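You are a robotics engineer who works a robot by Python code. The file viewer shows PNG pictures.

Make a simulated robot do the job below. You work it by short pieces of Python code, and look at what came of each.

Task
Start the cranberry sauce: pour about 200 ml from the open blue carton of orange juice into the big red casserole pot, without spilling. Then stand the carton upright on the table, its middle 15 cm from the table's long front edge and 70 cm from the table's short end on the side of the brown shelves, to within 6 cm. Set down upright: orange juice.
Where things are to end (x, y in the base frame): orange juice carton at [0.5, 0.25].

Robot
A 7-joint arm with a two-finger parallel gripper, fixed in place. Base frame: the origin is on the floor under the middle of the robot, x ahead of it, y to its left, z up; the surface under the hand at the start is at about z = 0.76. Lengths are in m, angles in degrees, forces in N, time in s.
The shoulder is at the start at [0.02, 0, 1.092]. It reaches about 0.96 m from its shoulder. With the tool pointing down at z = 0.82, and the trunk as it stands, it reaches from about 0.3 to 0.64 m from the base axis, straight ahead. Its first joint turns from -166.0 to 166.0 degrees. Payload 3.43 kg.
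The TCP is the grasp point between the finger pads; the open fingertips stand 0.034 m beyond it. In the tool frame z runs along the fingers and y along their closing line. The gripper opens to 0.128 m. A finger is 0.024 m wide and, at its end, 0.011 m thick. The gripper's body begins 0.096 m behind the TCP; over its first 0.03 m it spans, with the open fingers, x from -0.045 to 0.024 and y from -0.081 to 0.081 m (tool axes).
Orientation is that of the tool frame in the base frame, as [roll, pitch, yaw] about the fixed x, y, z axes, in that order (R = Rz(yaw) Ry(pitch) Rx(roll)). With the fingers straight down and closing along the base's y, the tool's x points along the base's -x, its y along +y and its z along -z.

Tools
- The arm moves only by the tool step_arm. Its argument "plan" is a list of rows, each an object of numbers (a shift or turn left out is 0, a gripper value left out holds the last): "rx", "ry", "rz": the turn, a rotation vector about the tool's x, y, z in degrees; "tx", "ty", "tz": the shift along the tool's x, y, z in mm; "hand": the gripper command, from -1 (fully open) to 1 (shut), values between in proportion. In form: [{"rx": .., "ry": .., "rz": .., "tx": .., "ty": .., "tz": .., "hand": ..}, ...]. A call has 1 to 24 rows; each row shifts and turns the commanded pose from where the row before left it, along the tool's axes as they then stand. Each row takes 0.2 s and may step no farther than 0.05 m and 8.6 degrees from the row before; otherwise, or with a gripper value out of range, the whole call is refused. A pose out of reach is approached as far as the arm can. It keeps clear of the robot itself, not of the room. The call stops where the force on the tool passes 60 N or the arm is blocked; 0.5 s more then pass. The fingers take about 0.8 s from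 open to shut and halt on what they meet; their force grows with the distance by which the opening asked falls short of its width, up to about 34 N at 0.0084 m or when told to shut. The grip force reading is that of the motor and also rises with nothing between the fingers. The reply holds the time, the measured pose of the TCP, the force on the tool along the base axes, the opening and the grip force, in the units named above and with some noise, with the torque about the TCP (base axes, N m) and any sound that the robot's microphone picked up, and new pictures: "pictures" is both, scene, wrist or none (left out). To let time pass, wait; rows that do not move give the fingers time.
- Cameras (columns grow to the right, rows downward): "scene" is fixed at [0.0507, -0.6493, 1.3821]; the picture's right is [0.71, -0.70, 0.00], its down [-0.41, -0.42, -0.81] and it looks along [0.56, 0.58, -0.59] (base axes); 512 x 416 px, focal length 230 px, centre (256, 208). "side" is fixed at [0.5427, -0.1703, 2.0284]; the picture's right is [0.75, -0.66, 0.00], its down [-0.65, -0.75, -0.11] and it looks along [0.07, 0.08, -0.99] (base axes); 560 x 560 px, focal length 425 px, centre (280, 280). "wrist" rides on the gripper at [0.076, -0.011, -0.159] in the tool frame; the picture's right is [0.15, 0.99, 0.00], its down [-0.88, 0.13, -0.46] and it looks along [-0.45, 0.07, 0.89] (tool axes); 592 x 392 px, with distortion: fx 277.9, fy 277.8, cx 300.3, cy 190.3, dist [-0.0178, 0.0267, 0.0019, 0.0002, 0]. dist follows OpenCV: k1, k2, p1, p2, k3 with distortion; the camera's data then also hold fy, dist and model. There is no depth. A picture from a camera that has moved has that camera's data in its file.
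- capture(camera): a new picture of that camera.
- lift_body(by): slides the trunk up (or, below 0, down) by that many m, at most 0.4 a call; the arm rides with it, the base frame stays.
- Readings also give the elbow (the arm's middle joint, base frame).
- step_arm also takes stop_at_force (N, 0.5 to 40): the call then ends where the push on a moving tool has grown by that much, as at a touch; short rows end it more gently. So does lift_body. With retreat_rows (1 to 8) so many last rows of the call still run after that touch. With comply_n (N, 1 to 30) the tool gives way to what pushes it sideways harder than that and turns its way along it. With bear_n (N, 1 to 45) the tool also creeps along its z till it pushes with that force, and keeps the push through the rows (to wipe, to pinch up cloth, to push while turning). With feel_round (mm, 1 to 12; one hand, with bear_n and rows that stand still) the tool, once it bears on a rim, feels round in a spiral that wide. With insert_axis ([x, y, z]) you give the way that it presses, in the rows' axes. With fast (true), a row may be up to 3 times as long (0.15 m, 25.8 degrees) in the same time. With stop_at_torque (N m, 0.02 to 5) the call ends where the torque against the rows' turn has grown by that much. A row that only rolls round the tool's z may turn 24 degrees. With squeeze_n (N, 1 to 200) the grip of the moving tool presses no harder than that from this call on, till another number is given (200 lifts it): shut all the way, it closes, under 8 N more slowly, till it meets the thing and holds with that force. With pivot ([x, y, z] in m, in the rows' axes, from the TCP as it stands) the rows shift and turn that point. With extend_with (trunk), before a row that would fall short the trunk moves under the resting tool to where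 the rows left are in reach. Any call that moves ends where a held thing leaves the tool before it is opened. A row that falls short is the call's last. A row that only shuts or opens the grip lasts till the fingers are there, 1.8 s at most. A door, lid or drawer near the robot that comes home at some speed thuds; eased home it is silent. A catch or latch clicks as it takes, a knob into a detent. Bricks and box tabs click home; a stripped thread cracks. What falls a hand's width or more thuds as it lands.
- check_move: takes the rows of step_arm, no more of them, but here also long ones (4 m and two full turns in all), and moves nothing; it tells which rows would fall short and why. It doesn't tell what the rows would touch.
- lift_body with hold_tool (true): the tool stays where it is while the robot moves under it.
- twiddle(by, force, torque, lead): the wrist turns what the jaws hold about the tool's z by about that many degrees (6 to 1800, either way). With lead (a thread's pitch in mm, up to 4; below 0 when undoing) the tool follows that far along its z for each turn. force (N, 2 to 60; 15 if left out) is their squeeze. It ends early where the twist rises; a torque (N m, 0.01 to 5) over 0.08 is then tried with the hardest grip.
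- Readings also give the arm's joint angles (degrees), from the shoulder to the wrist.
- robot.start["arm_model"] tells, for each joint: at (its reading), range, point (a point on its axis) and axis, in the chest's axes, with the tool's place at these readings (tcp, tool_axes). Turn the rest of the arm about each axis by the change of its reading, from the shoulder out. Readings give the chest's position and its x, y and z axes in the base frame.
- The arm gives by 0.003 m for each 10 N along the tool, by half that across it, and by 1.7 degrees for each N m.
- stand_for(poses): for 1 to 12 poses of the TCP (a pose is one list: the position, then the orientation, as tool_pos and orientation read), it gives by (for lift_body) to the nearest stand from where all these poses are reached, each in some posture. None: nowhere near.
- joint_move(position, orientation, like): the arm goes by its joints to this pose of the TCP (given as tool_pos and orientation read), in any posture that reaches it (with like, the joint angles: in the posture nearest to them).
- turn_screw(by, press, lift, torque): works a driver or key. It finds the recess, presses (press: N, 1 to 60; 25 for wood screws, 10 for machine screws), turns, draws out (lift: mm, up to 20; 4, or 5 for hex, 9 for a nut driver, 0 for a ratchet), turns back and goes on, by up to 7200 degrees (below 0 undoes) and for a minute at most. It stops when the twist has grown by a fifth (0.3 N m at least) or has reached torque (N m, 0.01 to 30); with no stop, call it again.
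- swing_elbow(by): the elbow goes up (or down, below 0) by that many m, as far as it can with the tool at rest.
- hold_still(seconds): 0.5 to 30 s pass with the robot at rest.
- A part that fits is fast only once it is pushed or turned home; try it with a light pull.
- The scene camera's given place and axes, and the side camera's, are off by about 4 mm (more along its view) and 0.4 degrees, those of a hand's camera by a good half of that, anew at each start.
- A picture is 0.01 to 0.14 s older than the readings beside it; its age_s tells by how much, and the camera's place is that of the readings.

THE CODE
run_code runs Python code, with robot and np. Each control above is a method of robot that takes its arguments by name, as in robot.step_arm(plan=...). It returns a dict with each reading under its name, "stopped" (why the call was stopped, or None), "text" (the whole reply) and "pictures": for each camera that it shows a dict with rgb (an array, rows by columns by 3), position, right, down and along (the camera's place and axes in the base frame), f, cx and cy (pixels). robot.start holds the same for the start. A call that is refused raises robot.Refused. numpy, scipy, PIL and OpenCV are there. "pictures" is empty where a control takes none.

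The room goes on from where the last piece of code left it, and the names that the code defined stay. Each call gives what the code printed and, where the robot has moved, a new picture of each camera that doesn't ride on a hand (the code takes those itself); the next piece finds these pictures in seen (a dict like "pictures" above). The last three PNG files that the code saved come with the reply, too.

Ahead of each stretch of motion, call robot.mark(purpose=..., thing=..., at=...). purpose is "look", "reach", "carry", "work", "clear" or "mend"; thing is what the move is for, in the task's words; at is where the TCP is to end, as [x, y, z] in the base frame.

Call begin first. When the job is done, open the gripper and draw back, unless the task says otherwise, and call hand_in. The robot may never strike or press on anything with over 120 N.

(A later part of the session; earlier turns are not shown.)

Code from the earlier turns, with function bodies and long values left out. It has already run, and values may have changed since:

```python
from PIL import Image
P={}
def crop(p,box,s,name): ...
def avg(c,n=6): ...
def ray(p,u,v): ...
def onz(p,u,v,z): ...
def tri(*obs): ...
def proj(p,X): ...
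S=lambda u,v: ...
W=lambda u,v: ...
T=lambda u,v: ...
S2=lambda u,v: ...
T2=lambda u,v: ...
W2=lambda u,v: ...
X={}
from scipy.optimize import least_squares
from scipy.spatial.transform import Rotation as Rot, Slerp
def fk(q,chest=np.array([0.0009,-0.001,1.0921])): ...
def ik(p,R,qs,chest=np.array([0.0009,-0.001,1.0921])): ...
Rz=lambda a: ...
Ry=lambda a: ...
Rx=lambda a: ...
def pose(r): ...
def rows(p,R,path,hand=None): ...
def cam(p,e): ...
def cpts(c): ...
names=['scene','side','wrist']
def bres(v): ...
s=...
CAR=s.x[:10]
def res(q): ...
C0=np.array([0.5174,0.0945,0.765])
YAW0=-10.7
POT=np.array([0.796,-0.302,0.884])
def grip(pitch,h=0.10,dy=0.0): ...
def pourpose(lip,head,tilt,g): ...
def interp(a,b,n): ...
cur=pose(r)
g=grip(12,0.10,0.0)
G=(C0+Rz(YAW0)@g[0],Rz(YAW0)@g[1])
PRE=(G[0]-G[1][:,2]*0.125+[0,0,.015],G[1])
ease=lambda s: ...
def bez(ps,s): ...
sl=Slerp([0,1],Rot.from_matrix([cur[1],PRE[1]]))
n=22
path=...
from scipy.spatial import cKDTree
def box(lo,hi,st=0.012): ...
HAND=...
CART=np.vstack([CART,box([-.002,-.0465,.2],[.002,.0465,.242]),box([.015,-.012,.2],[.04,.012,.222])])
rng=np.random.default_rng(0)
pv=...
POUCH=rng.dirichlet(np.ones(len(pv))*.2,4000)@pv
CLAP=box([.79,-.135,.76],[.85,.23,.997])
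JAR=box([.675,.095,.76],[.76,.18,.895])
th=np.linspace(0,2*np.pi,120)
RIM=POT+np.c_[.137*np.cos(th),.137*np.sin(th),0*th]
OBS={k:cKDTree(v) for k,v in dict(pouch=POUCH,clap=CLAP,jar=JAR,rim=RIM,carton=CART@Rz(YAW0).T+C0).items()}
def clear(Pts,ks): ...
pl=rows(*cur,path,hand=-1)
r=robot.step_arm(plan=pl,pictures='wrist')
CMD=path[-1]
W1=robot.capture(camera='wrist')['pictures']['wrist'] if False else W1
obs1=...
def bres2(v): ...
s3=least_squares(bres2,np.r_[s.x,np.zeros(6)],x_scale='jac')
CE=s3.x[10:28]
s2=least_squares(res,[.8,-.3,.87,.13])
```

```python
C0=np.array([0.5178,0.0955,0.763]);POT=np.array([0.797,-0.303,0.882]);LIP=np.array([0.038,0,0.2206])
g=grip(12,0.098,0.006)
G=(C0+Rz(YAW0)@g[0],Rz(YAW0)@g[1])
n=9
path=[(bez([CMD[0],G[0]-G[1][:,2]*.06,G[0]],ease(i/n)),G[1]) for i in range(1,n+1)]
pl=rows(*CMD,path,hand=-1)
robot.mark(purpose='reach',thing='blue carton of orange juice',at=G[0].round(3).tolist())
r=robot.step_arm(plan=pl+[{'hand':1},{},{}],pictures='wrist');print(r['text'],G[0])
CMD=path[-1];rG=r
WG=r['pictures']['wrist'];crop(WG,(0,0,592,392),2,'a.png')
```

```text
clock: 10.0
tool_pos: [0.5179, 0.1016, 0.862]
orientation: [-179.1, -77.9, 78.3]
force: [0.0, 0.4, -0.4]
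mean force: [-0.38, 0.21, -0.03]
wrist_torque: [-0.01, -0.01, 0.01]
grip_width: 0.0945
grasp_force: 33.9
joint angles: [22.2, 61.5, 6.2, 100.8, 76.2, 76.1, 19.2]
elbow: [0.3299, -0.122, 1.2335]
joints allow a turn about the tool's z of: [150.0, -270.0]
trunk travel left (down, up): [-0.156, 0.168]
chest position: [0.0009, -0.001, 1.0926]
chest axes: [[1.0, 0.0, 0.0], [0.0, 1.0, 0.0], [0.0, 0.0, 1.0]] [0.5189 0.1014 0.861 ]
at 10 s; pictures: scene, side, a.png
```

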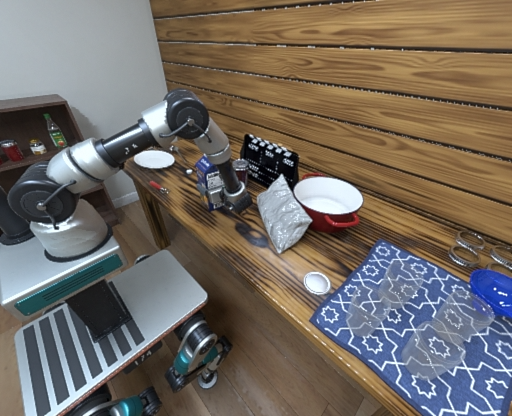

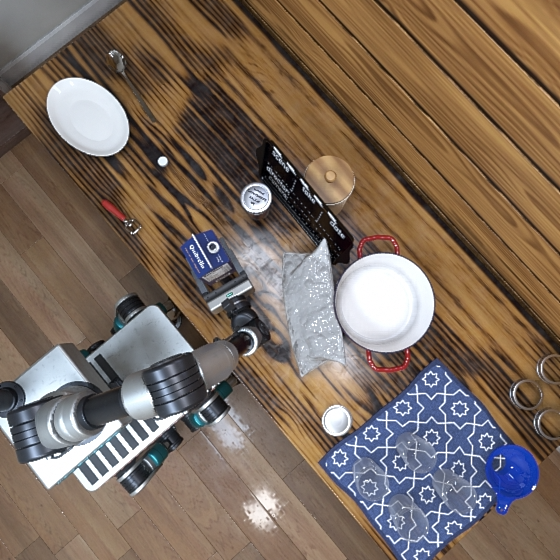

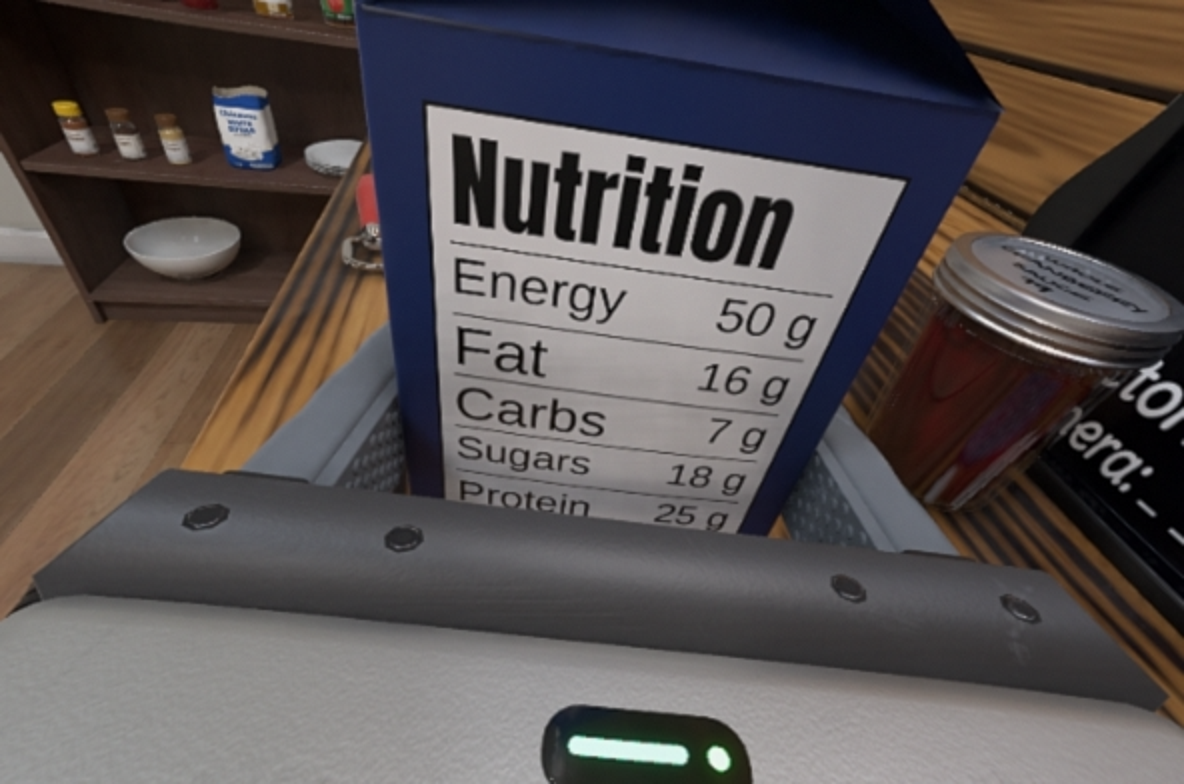

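```python
n=12
E=np.array([0.555,0.05,1.03])
path=[(bez([CMD[0],CMD[0]+[0,0,.11],E],ease(i/n)),Rz(YAW0-11*ease(i/n)**2)@g[1]) for i in range(1,n+1)]
robot.mark(purpose='carry',thing='blue carton of orange juice',at=E.tolist())
r=robot.step_arm(plan=rows(*CMD,path),pictures='wrist');CMD=path[-1];HEAD=YAW0-11
crop(r['pictures']['wrist'],(0,0,592,392),2,'a.png')
r=robot.hold_still(seconds=2.5);print(r['text'])
```

```text
clock: 16.2
tool_pos: [0.555, 0.05, 1.0291]
orientation: [-178.7, -78.0, 67.3]
force: [0.3, 0.0, -14.8]
mean force: [-0.06, 0.04, -14.24]
wrist_torque: [0.05, 0.0, 0.01]
grip_width: 0.0945
grasp_force: 34.5
joint angles: [26.8, 38.9, 6.2, 107.2, 80.6, 77.2, 35.3]
elbow: [0.2469, -0.1088, 1.3519]
trunk travel left (down, up): [-0.156, 0.168]
chest position: [0.0012, 0.0003, 1.0921]
chest axes: [[1.0, 0.0, -0.0009], [0.0, 1.0, -0.0001], [0.0009, 0.0001, 1.0]]
at 16 s; pictures: scene, side, a.png
```

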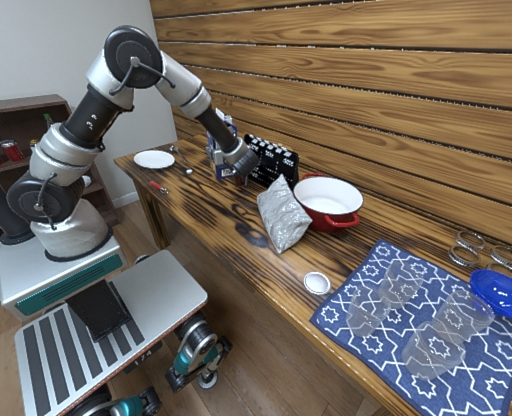

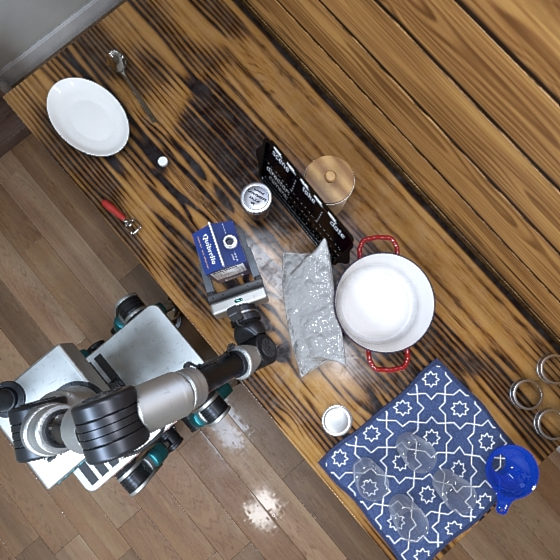

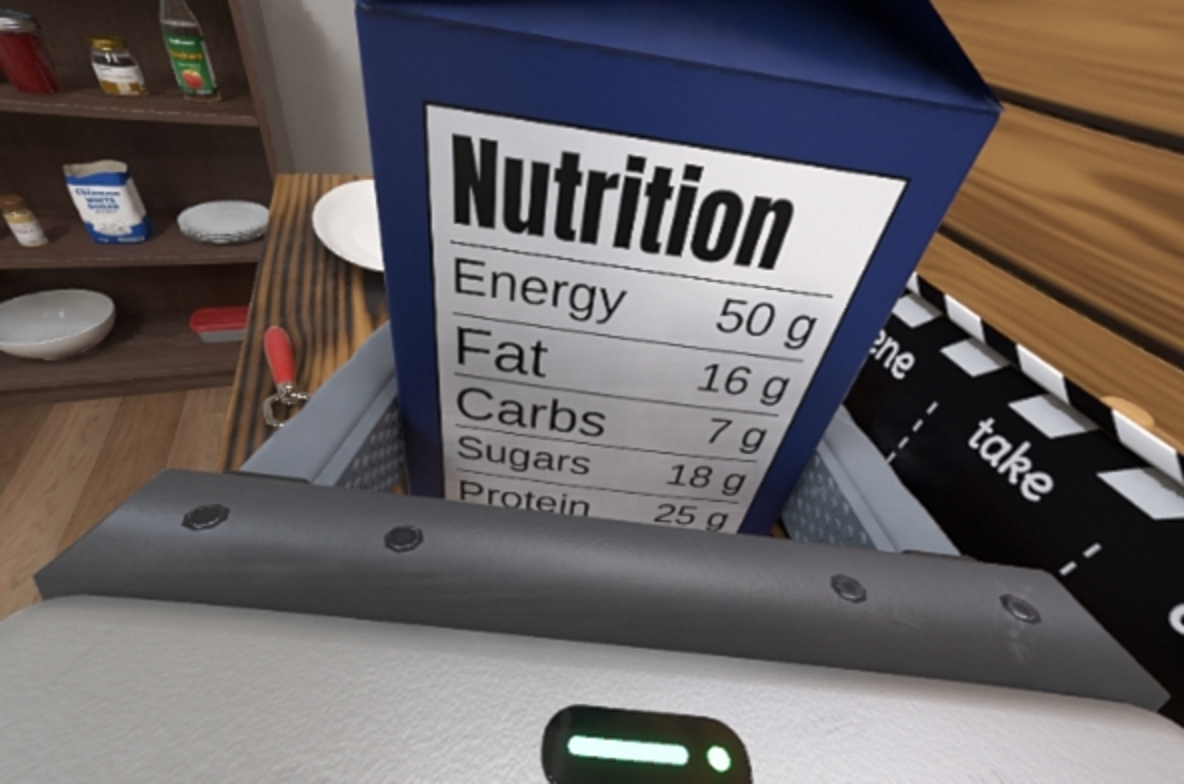

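```python
Wt0=-r['mean force'][2]
xs,zs=np.meshgrid(np.arange(-.046,.046,.0005)+.00025,np.arange(.001,.23,.0005))
ins=(zs<.194+(.0465-abs(xs))*.68)
def Vol(t):
    t=np.radians(t);h=lambda x,z:z*np.cos(t)-x*np.sin(t)
    return (ins&(h(xs,zs)<h(.036,.2206))).sum()*.0005**2*.092*1e6
print([(t,round(Vol(t))) for t in range(30,82,3)])
HP=-52
u=Rz(HP)[:,0]
def lipz(t):
    t=np.radians(t);return max(.912+.2206*np.cos(t)+.0085*np.sin(t),.97)
def PP(t): 
    l=POT-u*.058;l[2]=lipz(t);return pourpose(l,HP,t,g)
def cartpts(p,R):
    Rc=R@g[1].T;return (CART-g[0])@Rc.T+p
def lipof(p,R): return p+R@g[1].T@(LIP-g[0])
HANDC=HAND.copy();m=HAND[:,2]>-.0959;HANDC[m,1]-=np.sign(HAND[m,1])*.016
n=24
path=[];tl=[]
for i in range(1,n+1):
    s_=i/n;t=42*ease((s_-.33)/.67);a=ease(s_/.8)
    pe=PP(t)[0]
    p=bez([CMD[0],[.60,-.04,1.05],pe+[-.03,.05,.015],pe],a)
    path.append((p,Rz(HEAD+(HP-HEAD)*a)@Ry(t)@g[1]));tl.append(t)
q=np.array(r['joint angles'])
for t,(p,R) in list(zip(tl,path))[1::2]+[(t,PP(t)) for t in (50,58,66,74,80)]:
    q,e=ik(p,R,q);l=lipof(p,R)
    print(round(t),p.round(3),'lip',l.round(3),np.linalg.norm((l-POT)[:2]).round(3),clear(np.vstack([cartpts(p,R),HANDC@R.T+p]),['pouch','clap','jar','rim']),cartpts(p,R)[:,2].min().round(3),q.round(0))
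pl=rows(*CMD,path)
print(robot.check_move(plan=pl)['text'])
print(robot.check_move(plan=rows(*CMD,path[3::4]+[PP(t) for t in(50,58,66,74,80)]))['text'])
```

```text
[(30, 1647), (33, 1626), (36, 1603), (39, 1578), (42, 1550), (45, 1519), (48, 1487), (51, 1449), (54, 1406), (57, 1356), (60, 1297), (63, 1226), (66, 1139), (69, 1029), (72, 899), (75, 773), (78, 651), (81, 531)]
0 [0.559 0.042 1.032] lip [0.592 0.022 1.154] 0.384 {'pouch': 0.124, 'clap': 0.16, 'jar': 0.077, 'rim': 0.186} 0.934 [ 27.  39.   6. 107.  81.  77.  36.]
0 [0.572 0.018 1.035] lip [ 0.604 -0.003  1.158] 0.356 {'pouch': 0.109, 'clap': 0.147, 'jar': 0.085, 'rim': 0.175} 0.937 [ 28.  39.   5. 105.  81.  77.  37.]
0 [ 0.595 -0.018  1.037] lip [ 0.626 -0.042  1.16 ] 0.312 {'pouch': 0.086, 'clap': 0.125, 'jar': 0.107, 'rim': 0.154} 0.939 [ 30.  41.   4. 100.  82.  78.  40.]
0 [ 0.626 -0.063  1.036] lip [ 0.655 -0.089  1.159] 0.257 {'pouch': 0.056, 'clap': 0.094, 'jar': 0.126, 'rim': 0.11} 0.938 [32. 45.  3. 93. 83. 77. 44.]
2 [ 0.66  -0.11   1.033] lip [ 0.69  -0.14   1.154] 0.195 {'pouch': 0.041, 'clap': 0.062, 'jar': 0.151, 'rim': 0.067} 0.933 [33. 49.  2. 84. 84. 77. 50.]
7 [ 0.687 -0.147  1.029] lip [ 0.722 -0.186  1.146] 0.139 {'pouch': 0.029, 'clap': 0.045, 'jar': 0.178, 'rim': 0.044} 0.926 [34. 54.  1. 76. 85. 76. 59.]
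13 [ 0.704 -0.169  1.026] lip [ 0.744 -0.221  1.137] 0.097 {'pouch': 0.022, 'clap': 0.046, 'jar': 0.193, 'rim': 0.036} 0.92 [34. 56.  1. 71. 86. 75. 68.]
21 [ 0.709 -0.179  1.023] lip [ 0.756 -0.244  1.124] 0.072 {'pouch': 0.017, 'clap': 0.049, 'jar': 0.195, 'rim': 0.032} 0.915 [35. 57.  1. 70. 87. 74. 75.]
29 [ 0.708 -0.179  1.021] lip [ 0.761 -0.255  1.11 ] 0.06 {'pouch': 0.018, 'clap': 0.051, 'jar': 0.19, 'rim': 0.035} 0.913 [35. 57.  1. 71. 88. 74. 82.]
35 [ 0.703 -0.173  1.019] lip [ 0.761 -0.257  1.097] 0.058 {'pouch': 0.02, 'clap': 0.051, 'jar': 0.183, 'rim': 0.05} 0.912 [35. 57.  1. 72. 88. 75. 88.]
40 [ 0.699 -0.168  1.017] lip [ 0.761 -0.257  1.086] 0.058 {'pouch': 0.02, 'clap': 0.052, 'jar': 0.178, 'rim': 0.055} 0.912 [35. 57.  2. 73. 88. 76. 91.]
42 [ 0.698 -0.167  1.016] lip [ 0.761 -0.257  1.082] 0.058 {'pouch': 0.021, 'clap': 0.051, 'jar': 0.177, 'rim': 0.053} 0.912 [35. 57.  2. 73. 88. 76. 93.]
50 [ 0.693 -0.16   1.011] lip [ 0.761 -0.257  1.06 ] 0.058 {'pouch': 0.025, 'clap': 0.051, 'jar': 0.173, 'rim': 0.051} 0.912 [36. 58.  2. 74. 88. 77. 99.]
58 [ 0.69  -0.156  1.003] lip [ 0.761 -0.257  1.036] 0.058 {'pouch': 0.024, 'clap': 0.052, 'jar': 0.169, 'rim': 0.05} 0.912 [ 36.  59.   3.  74.  89.  79. 106.]
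66 [ 0.688 -0.153  0.994] lip [ 0.761 -0.257  1.009] 0.058 {'pouch': 0.014, 'clap': 0.052, 'jar': 0.164, 'rim': 0.041} 0.912 [ 36.  61.   3.  73.  89.  80. 112.]
74 [ 0.687 -0.152  0.984] lip [ 0.761 -0.257  0.981] 0.058 {'pouch': 0.007, 'clap': 0.051, 'jar': 0.159, 'rim': 0.026} 0.912 [ 37.  63.   4.  72.  89.  81. 119.]
80 [ 0.688 -0.153  0.986] lip [ 0.761 -0.257  0.97 ] 0.058 {'pouch': 0.01, 'clap': 0.052, 'jar': 0.157, 'rim': 0.023} 0.923 [ 37.  64.   4.  71.  90.  82. 125.]
every row is in reach
every row is in reach
at 16 s; pictures: scene, side
```

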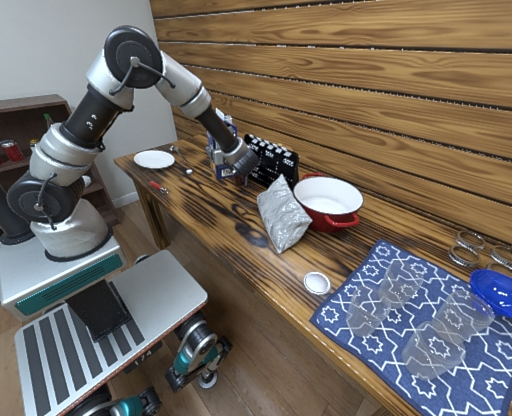

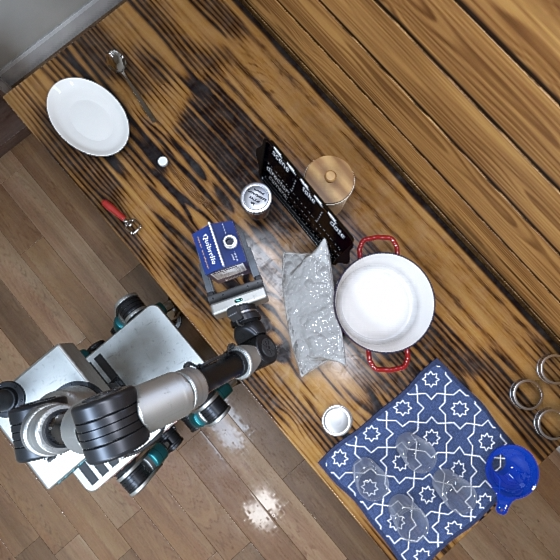

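```python
robot.mark(purpose='carry',thing='blue carton of orange juice',at=path[-1][0].round(3).tolist())
r=robot.step_arm(plan=pl,pictures='wrist');CMD=path[-1];TILT=42
print(r['stopped'])
crop(r['pictures']['wrist'],(0,0,592,392),2,'a.png')
r=robot.hold_still(seconds=2.0);print(r['text'])
crop(robot.capture(camera='scene')['pictures']['scene'],(190,110,400,270),5,'b.png')
crop(robot.capture(camera='side')['pictures']['side'],(240,200,460,400),4,'c.png')
```

```text
None
clock: 23.8
tool_pos: [0.6992, -0.1678, 1.015]
orientation: [-103.0, -46.5, -34.3]
force: [-0.5, -0.1, -13.9]
mean force: [0.02, 0.16, -14.28]
wrist_torque: [-0.03, -0.07, 0.01]
grip_width: 0.0946
grasp_force: 34.1
joint angles: [35.3, 57.7, 1.5, 72.8, 88.2, 76.4, 93.0]
elbow: [0.2847, -0.1865, 1.2545]
trunk travel left (down, up): [-0.156, 0.168]
chest position: [0.0013, 0.0007, 1.0917]
chest axes: [[1.0, 0.0, -0.0011], [0.0, 1.0, 0.0003], [0.0011, -0.0003, 1.0]]
at 24 s; pictures: scene, side, a.png, b.png, c.png
```

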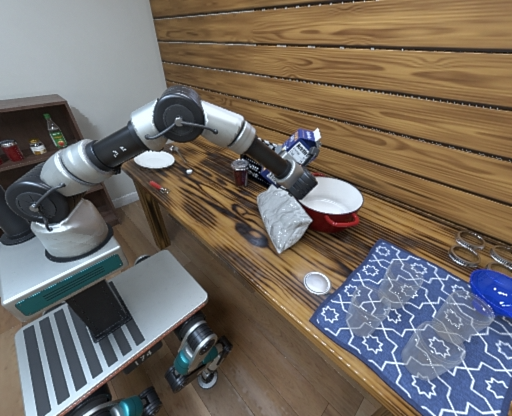

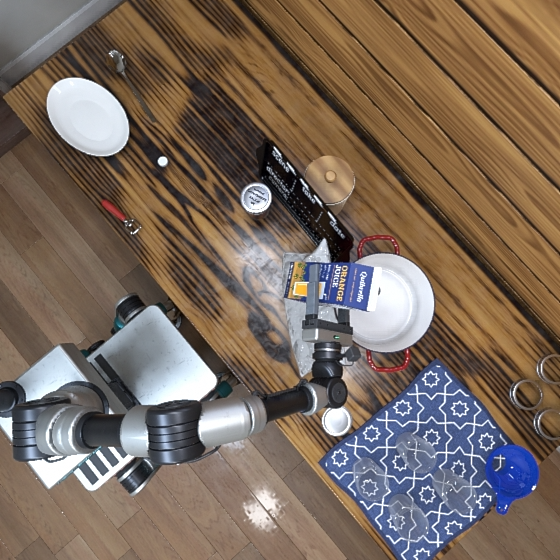

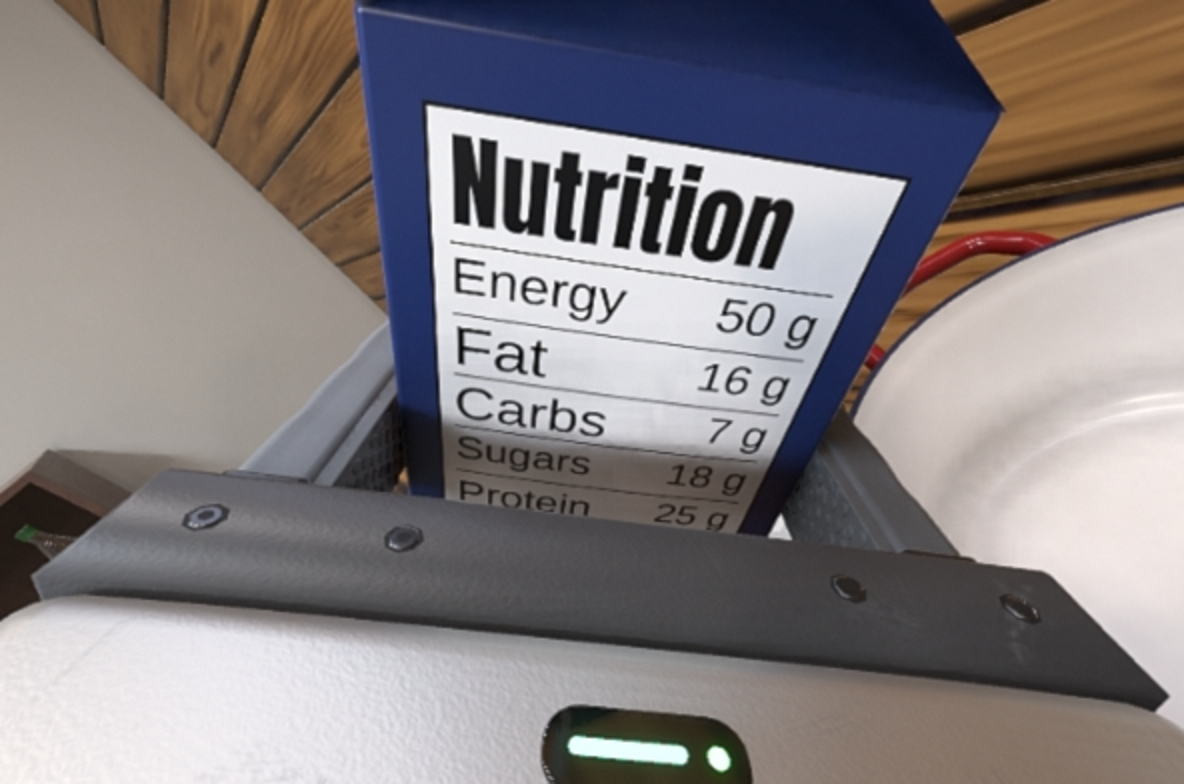

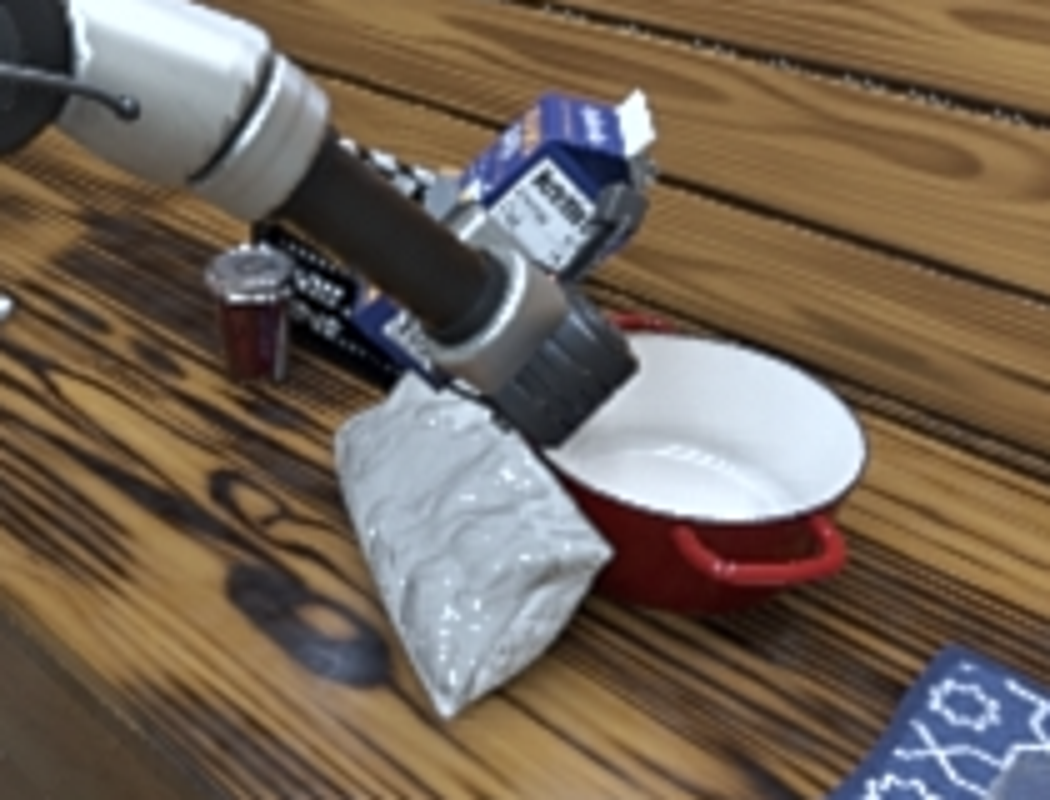

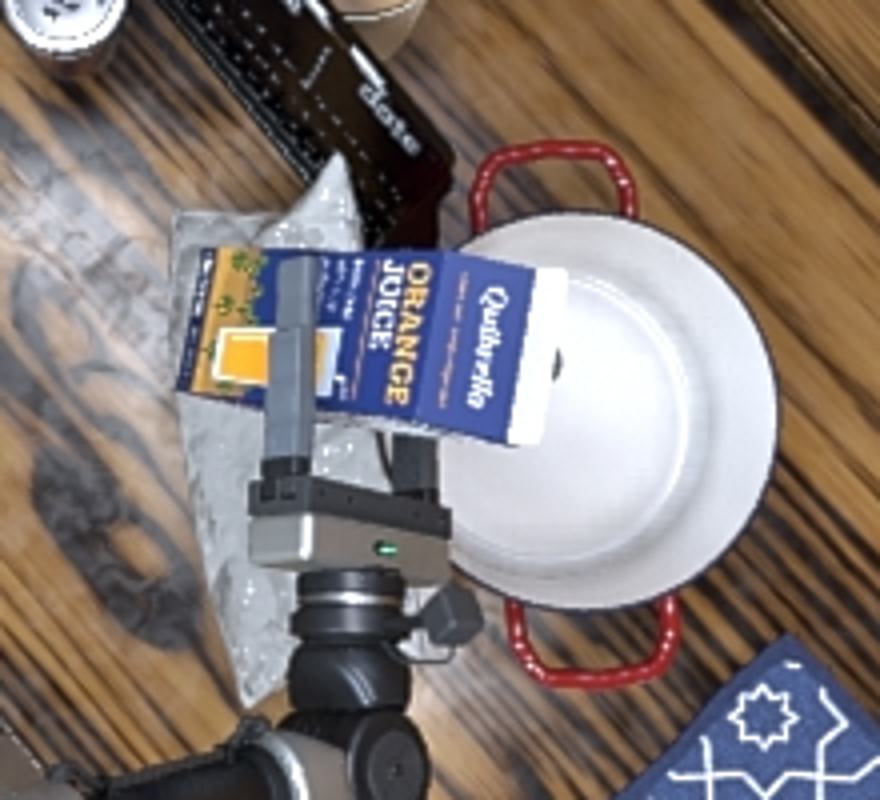

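```python
W0=14.26;NML=9.81*1.03/1000
def PP(t):
    l=POT-u*.058;l[2]=lipz(t);p,R=pourpose(l,HP,t,g);p[2]=max(p[2],.999);return p,R
def tilt(ts):
    global CMD,TILT
    path=[PP(t) for t in ts];r=robot.step_arm(plan=rows(*CMD,path));CMD=path[-1];TILT=ts[-1];return r
robot.mark(purpose='work',thing='pour orange juice into the big red casserole pot',at=PP(68)[0].round(3).tolist())
r=tilt([43,45,47.5,50,52.5,55,57,59,60.5,61.5])
log=[];shots=[];t0=r['clock']
while True:
    r=robot.hold_still(seconds=0.5)
    m=(W0+r['mean force'][2])/NML;log.append((r['clock']-.25,m,TILT))
    L=np.array(log);K=L[L[:,0]>r['clock']-3.0]
    if len(K)>=3:
        rate,est=np.polyfit(K[:,0]-r['clock'],K[:,1],1);rate=max(rate,0)
    elif len(K)==2: rate=max(0,(K[1,1]-K[0,1])/(K[1,0]-K[0,0]));est=m+rate*.25
    else: rate=max(0,m/1.5);est=m
    print(round(r['clock'],2),TILT,round(m),round(est),round(rate),r['mean force'],r.get('sound'))
    if est+rate*.55>=198 or r['clock']-t0>25 or r['stopped'] or np.hypot(*r['mean force'][:2])>1.5: break
    if len(log) in(3,6): shots.append(robot.capture(camera='scene')['pictures']['scene'])
    if (rate<22 and est<140 or rate<7 and est<185) and TILT<76:
        d=2.5 if est<140 else 1.0
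        tilt([TILT+d/2,TILT+d])
T1=TILT
r=tilt([T1-(T1-42)*f for f in(.14,.33,.52,.69,.83,.94,1)])
r=robot.hold_still(seconds=2.0);print(r['text']);print('poured',(W0+r['mean force'][2])/NML)
if shots: Image.fromarray(np.hstack([p['rgb'][120:250,250:380] for p in shots])).resize((650*len(shots),650),Image.BICUBIC).save('a.png')
crop(robot.capture(camera='wrist')['pictures']['wrist'],(0,0,592,392),2,'b.png')
crop(robot.capture(camera='side')['pictures']['side'],(240,200,460,400),4,'c.png')
```

```text
27.0 61.5 23 23 15 [0.03, 0.23, -14.03] None
28.3 64.0 34 36 8 [0.22, 0.05, -13.92] None
30.1 66.5 10 10 0 [0.32, 0.27, -14.16] None
31.4 69.0 106 124 74 [-0.07, 0.19, -13.19] None
32.0 69.0 109 135 56 [0.35, -0.28, -13.16] None
32.5 69.0 125 147 48 [0.12, 0.15, -13.0] None
33.1 69.0 108 116 4 [-0.1, -0.09, -13.17] None
34.4 71.5 171 169 25 [-0.24, 0.06, -12.53] None
35.0 71.5 214 212 38 [-0.16, -0.21, -12.1] None
clock: 39.0
tool_pos: [0.6975, -0.1678, 1.0144]
orientation: [-102.9, -46.5, -34.4]
force: [-0.2, 0.5, -12.3]
mean force: [-0.11, 0.2, -12.26]
wrist_torque: [-0.07, -0.16, -0.01]
grip_width: 0.0946
grasp_force: 33.5
joint angles: [35.0, 57.6, 1.0, 73.0, 88.6, 76.5, 93.0]
elbow: [0.2864, -0.1845, 1.2559]
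trunk travel left (down, up): [-0.156, 0.168]
chest position: [0.0011, 0.0007, 1.0922]
chest axes: [[1.0, 0.0, -0.0009], [0.0, 1.0, 0.0002], [0.0009, -0.0002, 1.0]]
poured 197.93553239709826
at 39 s; pictures: scene, side, a.png, b.png, c.png
```

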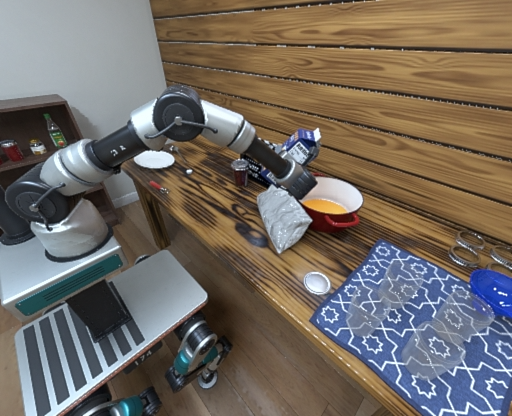

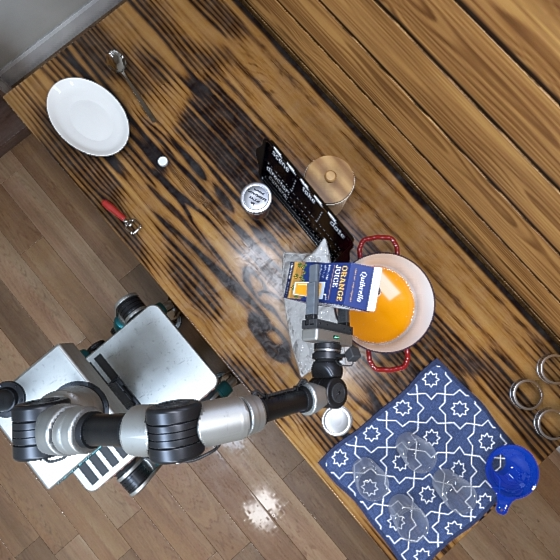

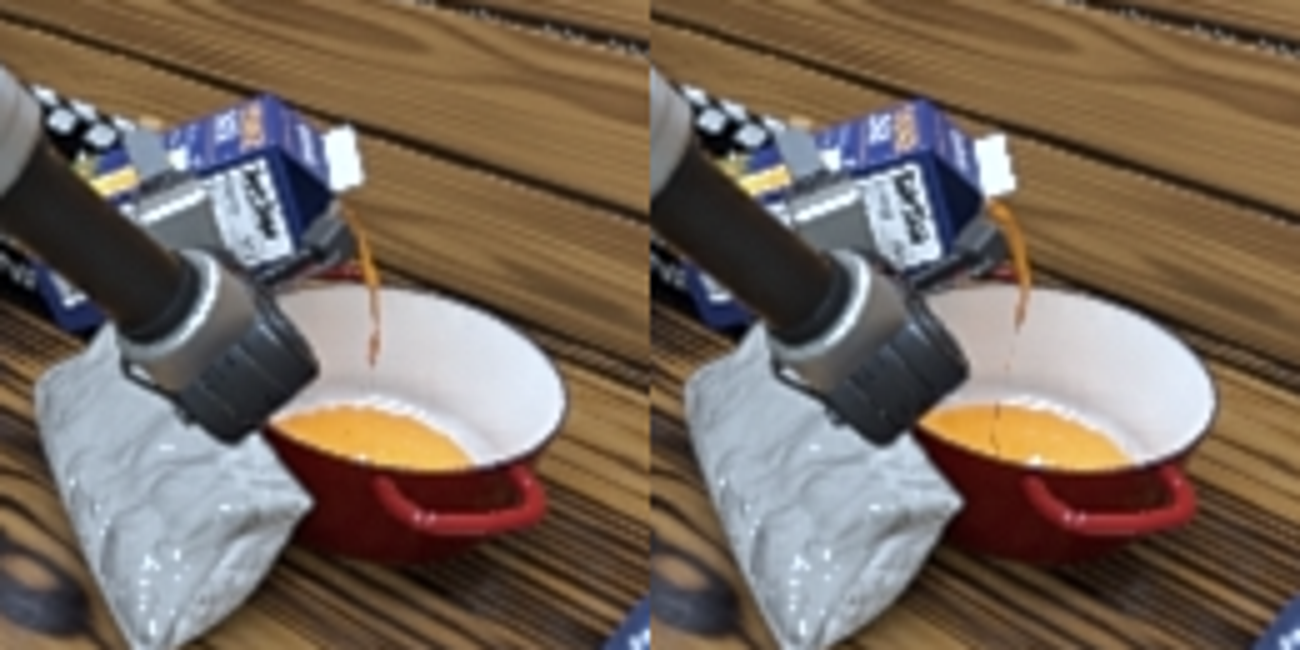

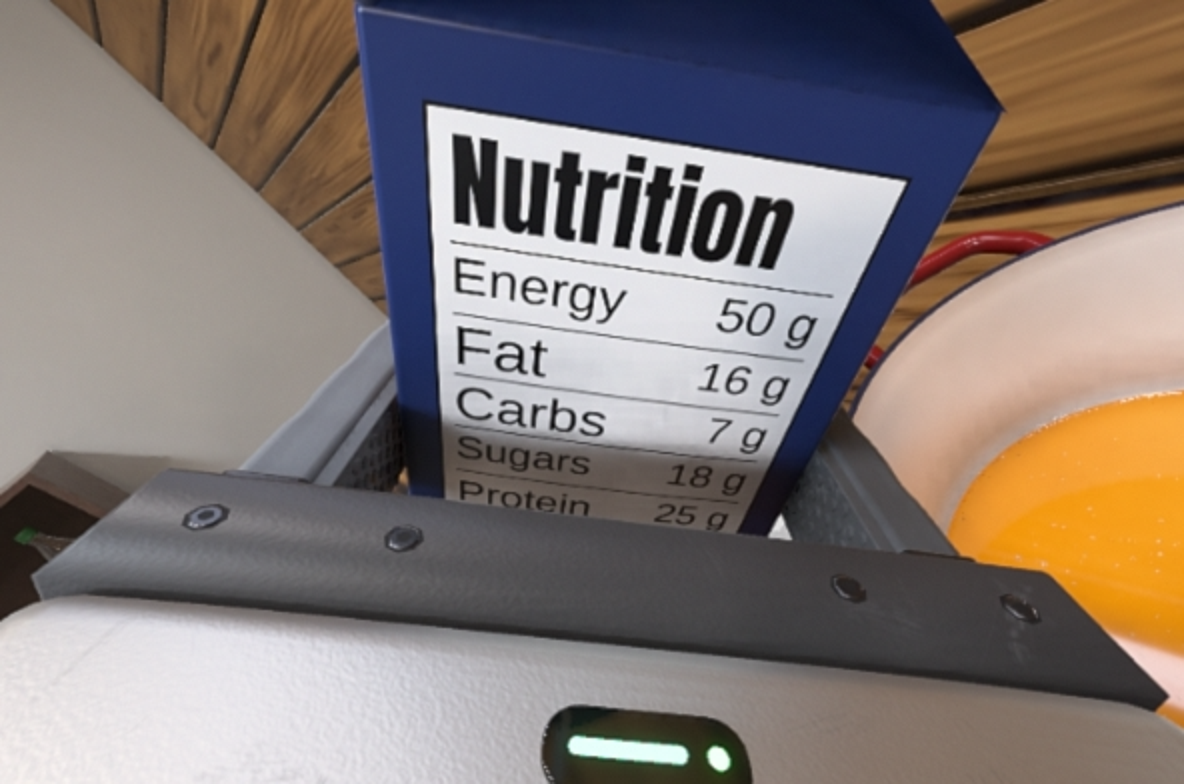

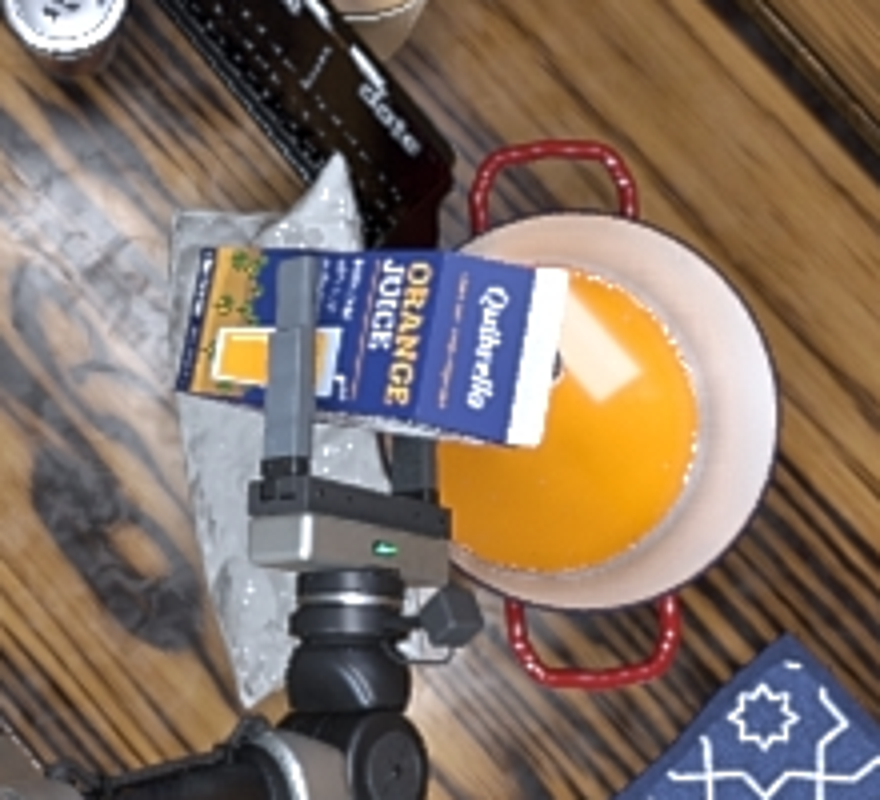

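```python
r=robot.hold_still(seconds=2.0);print('poured',(W0+r['mean force'][2])/NML)
C1=np.array([0.502,0.25,0.763]);G1=(C1+Rz(YAW0)@g[0],Rz(YAW0)@g[1])
n=24;path=[]
Eend=G1[0]+[0,0,.012]
for i in range(1,n+1):
    s_=i/n;t=42*(1-ease(s_/.5));a=ease((s_-.12)/.7)
    p=bez([CMD[0],CMD[0]+[-.005,.01,.05],[.54,.04,1.05],[Eend[0],Eend[1],1.03],Eend],ease(s_))
    path.append((p,Rz(HP+(YAW0-HP)*a)@Ry(t)@g[1]))
q=np.array(r['joint angles'])
for (p,R) in path[1::2]:
    q,e=ik(p,R,q)
    print(p.round(3),clear(np.vstack([cartpts(p,R),HANDC@R.T+p]),['pouch','clap','jar','rim']),cartpts(p,R)[:,2].min().round(3),q.round(0))
pl=rows(*CMD,path)
print([round(float(np.linalg.norm([d['tx'],d['ty'],d['tz']]))) for d in pl],max(np.linalg.norm([d['rx'],d['ry'],d['rz']]) for d in pl))
print(robot.check_move(plan=pl)['text'])
```

```text
poured 199.9148877210692
[ 0.697 -0.165  1.02 ] {'pouch': 0.023, 'clap': 0.052, 'jar': 0.177, 'rim': 0.059} 0.914 [35. 56.  1. 74. 89. 76. 90.]
[ 0.692 -0.158  1.029] {'pouch': 0.028, 'clap': 0.051, 'jar': 0.174, 'rim': 0.063} 0.921 [34. 53.  1. 78. 89. 74. 81.]
[ 0.677 -0.136  1.038] {'pouch': 0.038, 'clap': 0.055, 'jar': 0.162, 'rim': 0.074} 0.93 [33. 49.  1. 84. 89. 74. 70.]
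[ 0.65  -0.093  1.045] {'pouch': 0.052, 'clap': 0.077, 'jar': 0.138, 'rim': 0.102} 0.94 [32. 44.  2. 92. 88. 74. 56.]
[ 0.614 -0.03   1.044] {'pouch': 0.084, 'clap': 0.109, 'jar': 0.11, 'rim': 0.148} 0.944 [ 30.  40.   4. 101.  87.  74.  43.]
[0.577 0.045 1.036] {'pouch': 0.123, 'clap': 0.143, 'jar': 0.068, 'rim': 0.19} 0.938 [ 26.  37.   6. 109.  87.  73.  35.]
[0.544 0.121 1.017] {'pouch': 0.159, 'clap': 0.173, 'jar': 0.076, 'rim': 0.223} 0.919 [ 22.  37.  10. 114.  88.  71.  30.]
[0.522 0.185 0.989] {'pouch': 0.172, 'clap': 0.196, 'jar': 0.102, 'rim': 0.243} 0.891 [ 17.  41.  12. 115.  89.  68.  25.]
[0.51  0.228 0.953] {'pouch': 0.162, 'clap': 0.21, 'jar': 0.103, 'rim': 0.241} 0.855 [ 13.  46.  14. 114.  90.  67.  21.]
[0.504 0.249 0.915] {'pouch': 0.151, 'clap': 0.213, 'jar': 0.101, 'rim': 0.243} 0.817 [ 11.  52.  14. 112.  92.  65.  16.]
[0.503 0.255 0.885] {'pouch': 0.141, 'clap': 0.215, 'jar': 0.101, 'rim': 0.244} 0.787 [ 10.  57.  14. 111.  93.  65.  13.]
[0.503 0.256 0.873] {'pouch': 0.137, 'clap': 0.215, 'jar': 0.101, 'rim': 0.244} 0.775 [ 10.  58.  14. 110.  93.  65.  12.]
[1, 3, 5, 8, 12, 17, 23, 28, 34, 38, 42, 43, 43, 41, 39, 35, 31, 27, 23, 20, 17, 14, 9, 3] 5.76582864816498
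every row is in reach
at 41 s; pictures: scene, side
```

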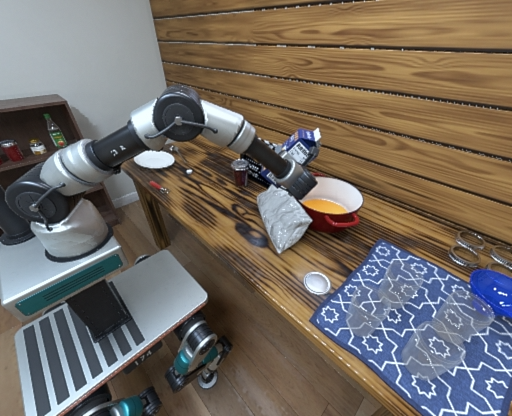

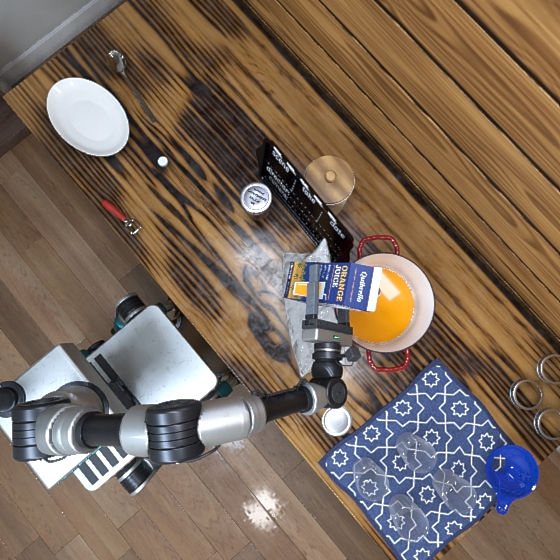

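```python
robot.mark(purpose='carry',thing='blue carton of orange juice',at=G1[0].round(3).tolist())
r=robot.step_arm(plan=pl);CMD=path[-1];print(r['stopped'],r['tool_pos'],r['force'])
if not r['stopped']:
    path=[(CMD[0]-[0,0,d],CMD[1]) for d in(.004,.007,.0095,.0115,.013)]
    r=robot.step_arm(plan=rows(*CMD,path),stop_at_force=10,pictures='wrist');print(r['text'])
    crop(r['pictures']['wrist'],(0,0,592,392),2,'a.png')
```

```text
None [0.5027, 0.2557, 0.8722] [-0.2, 0.5, -12.4]
clock: 47.9
tool_pos: [0.5025, 0.2555, 0.8611]
orientation: [-179.4, -78.2, 78.7]
force: [1.1, 0.8, -9.5]
wrist_torque: [-0.05, 0.02, 0.01]
grip_width: 0.0944
grasp_force: 33.5
joint angles: [9.9, 60.2, 13.6, 108.7, 92.9, 65.4, 11.2]
elbow: [0.3438, -0.046, 1.2379]
joints allow a turn about the tool's z of: [160.0, -180.0]
trunk travel left (down, up): [-0.156, 0.168]
chest position: [0.0004, 0.0002, 1.0926]
chest axes: [[1.0, 0.0, -0.0006], [0.0, 1.0, -0.0003], [0.0006, 0.0003, 1.0]]
at 48 s; pictures: scene, side, a.png
```

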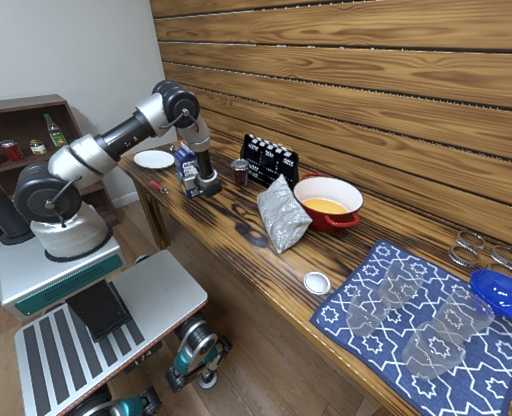

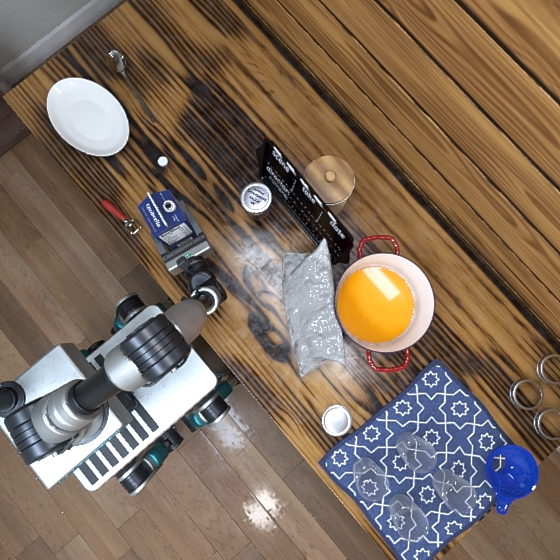

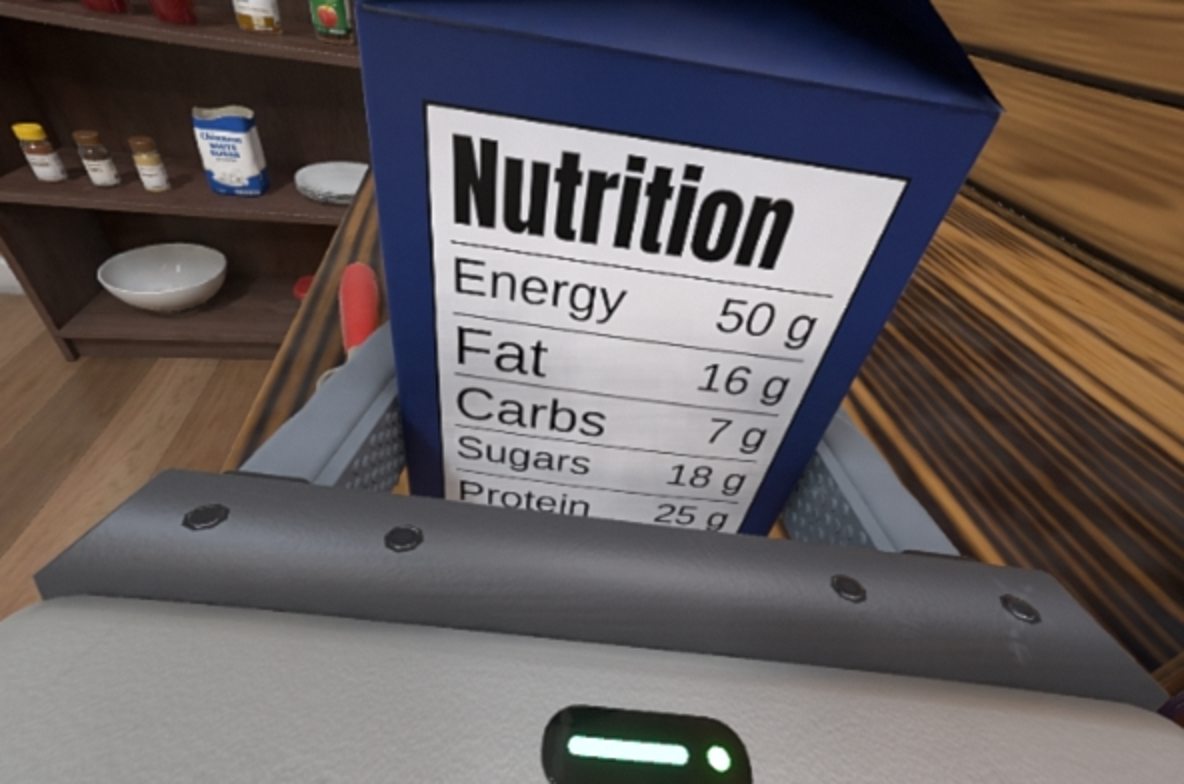

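```python
CMD=path[-1]
D=(CMD[0]-[0,0,.0013],CMD[1])
E=D[0]-D[1][:,2]*.17+[0,0,.08]
n=10
path=[(bez([D[0],D[0]-D[1][:,2]*.13,E],ease(i/n)),D[1]) for i in range(1,n+1)]
robot.mark(purpose='clear',thing='blue carton of orange juice',at=E.round(3).tolist())
r=robot.step_arm(plan=rows(*CMD,[D])+[{'hand':-1}]+rows(*D,path,hand=-1),pictures='wrist');CMD=path[-1];print(r['text'])
W3=r['pictures']['wrist'];crop(W3,(0,0,592,392),2,'a.png')
c=s3.x[:10].copy();c[:2]=[.501,.25]
for k,v in cpts(c).items():print(k,((proj(W3,v)+.5)*2).round())
a=avg('side',2);b=avg('scene',2)
Image.fromarray(np.hstack([P['side']['rgb'][130:410,230:450],a['rgb'][130:410,230:450]])).resize((1320,840),Image.BICUBIC).save('b.png')
crop(b,(150,120,380,270),5,'c.png')
```

```text
clock: 51.3
tool_pos: [0.4714, 0.0934, 0.9738]
orientation: [-179.3, -78.0, 78.5]
force: [0.2, 0.7, -0.2]
wrist_torque: [-0.03, 0.04, -0.03]
grip_width: 0.1277
grasp_force: 0.0
joint angles: [24.5, 41.9, 5.1, 116.1, 74.8, 79.6, 22.9]
elbow: [0.2643, -0.1092, 1.3378]
joints allow a turn about the tool's z of: [150.0, -200.0]
trunk travel left (down, up): [-0.156, 0.168]
chest position: [-0.0, -0.0004, 1.0922]
chest axes: [[1.0, 0.0, 0.0], [0.0, 1.0, 0.0], [0.0, 0.0, 1.0]]
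bot near -y [501. 492.]
bot far -y [631. 507.]
sh near -y [512. 242.]
sh far -y [697. 269.]
sh near +y [535. 178.]
sh far +y [682. 200.]
fin +y [621. 109.]
fin -y [621. 160.]
spout [665. 179.]
at 51 s; pictures: scene, side, a.png, b.png, c.png
```

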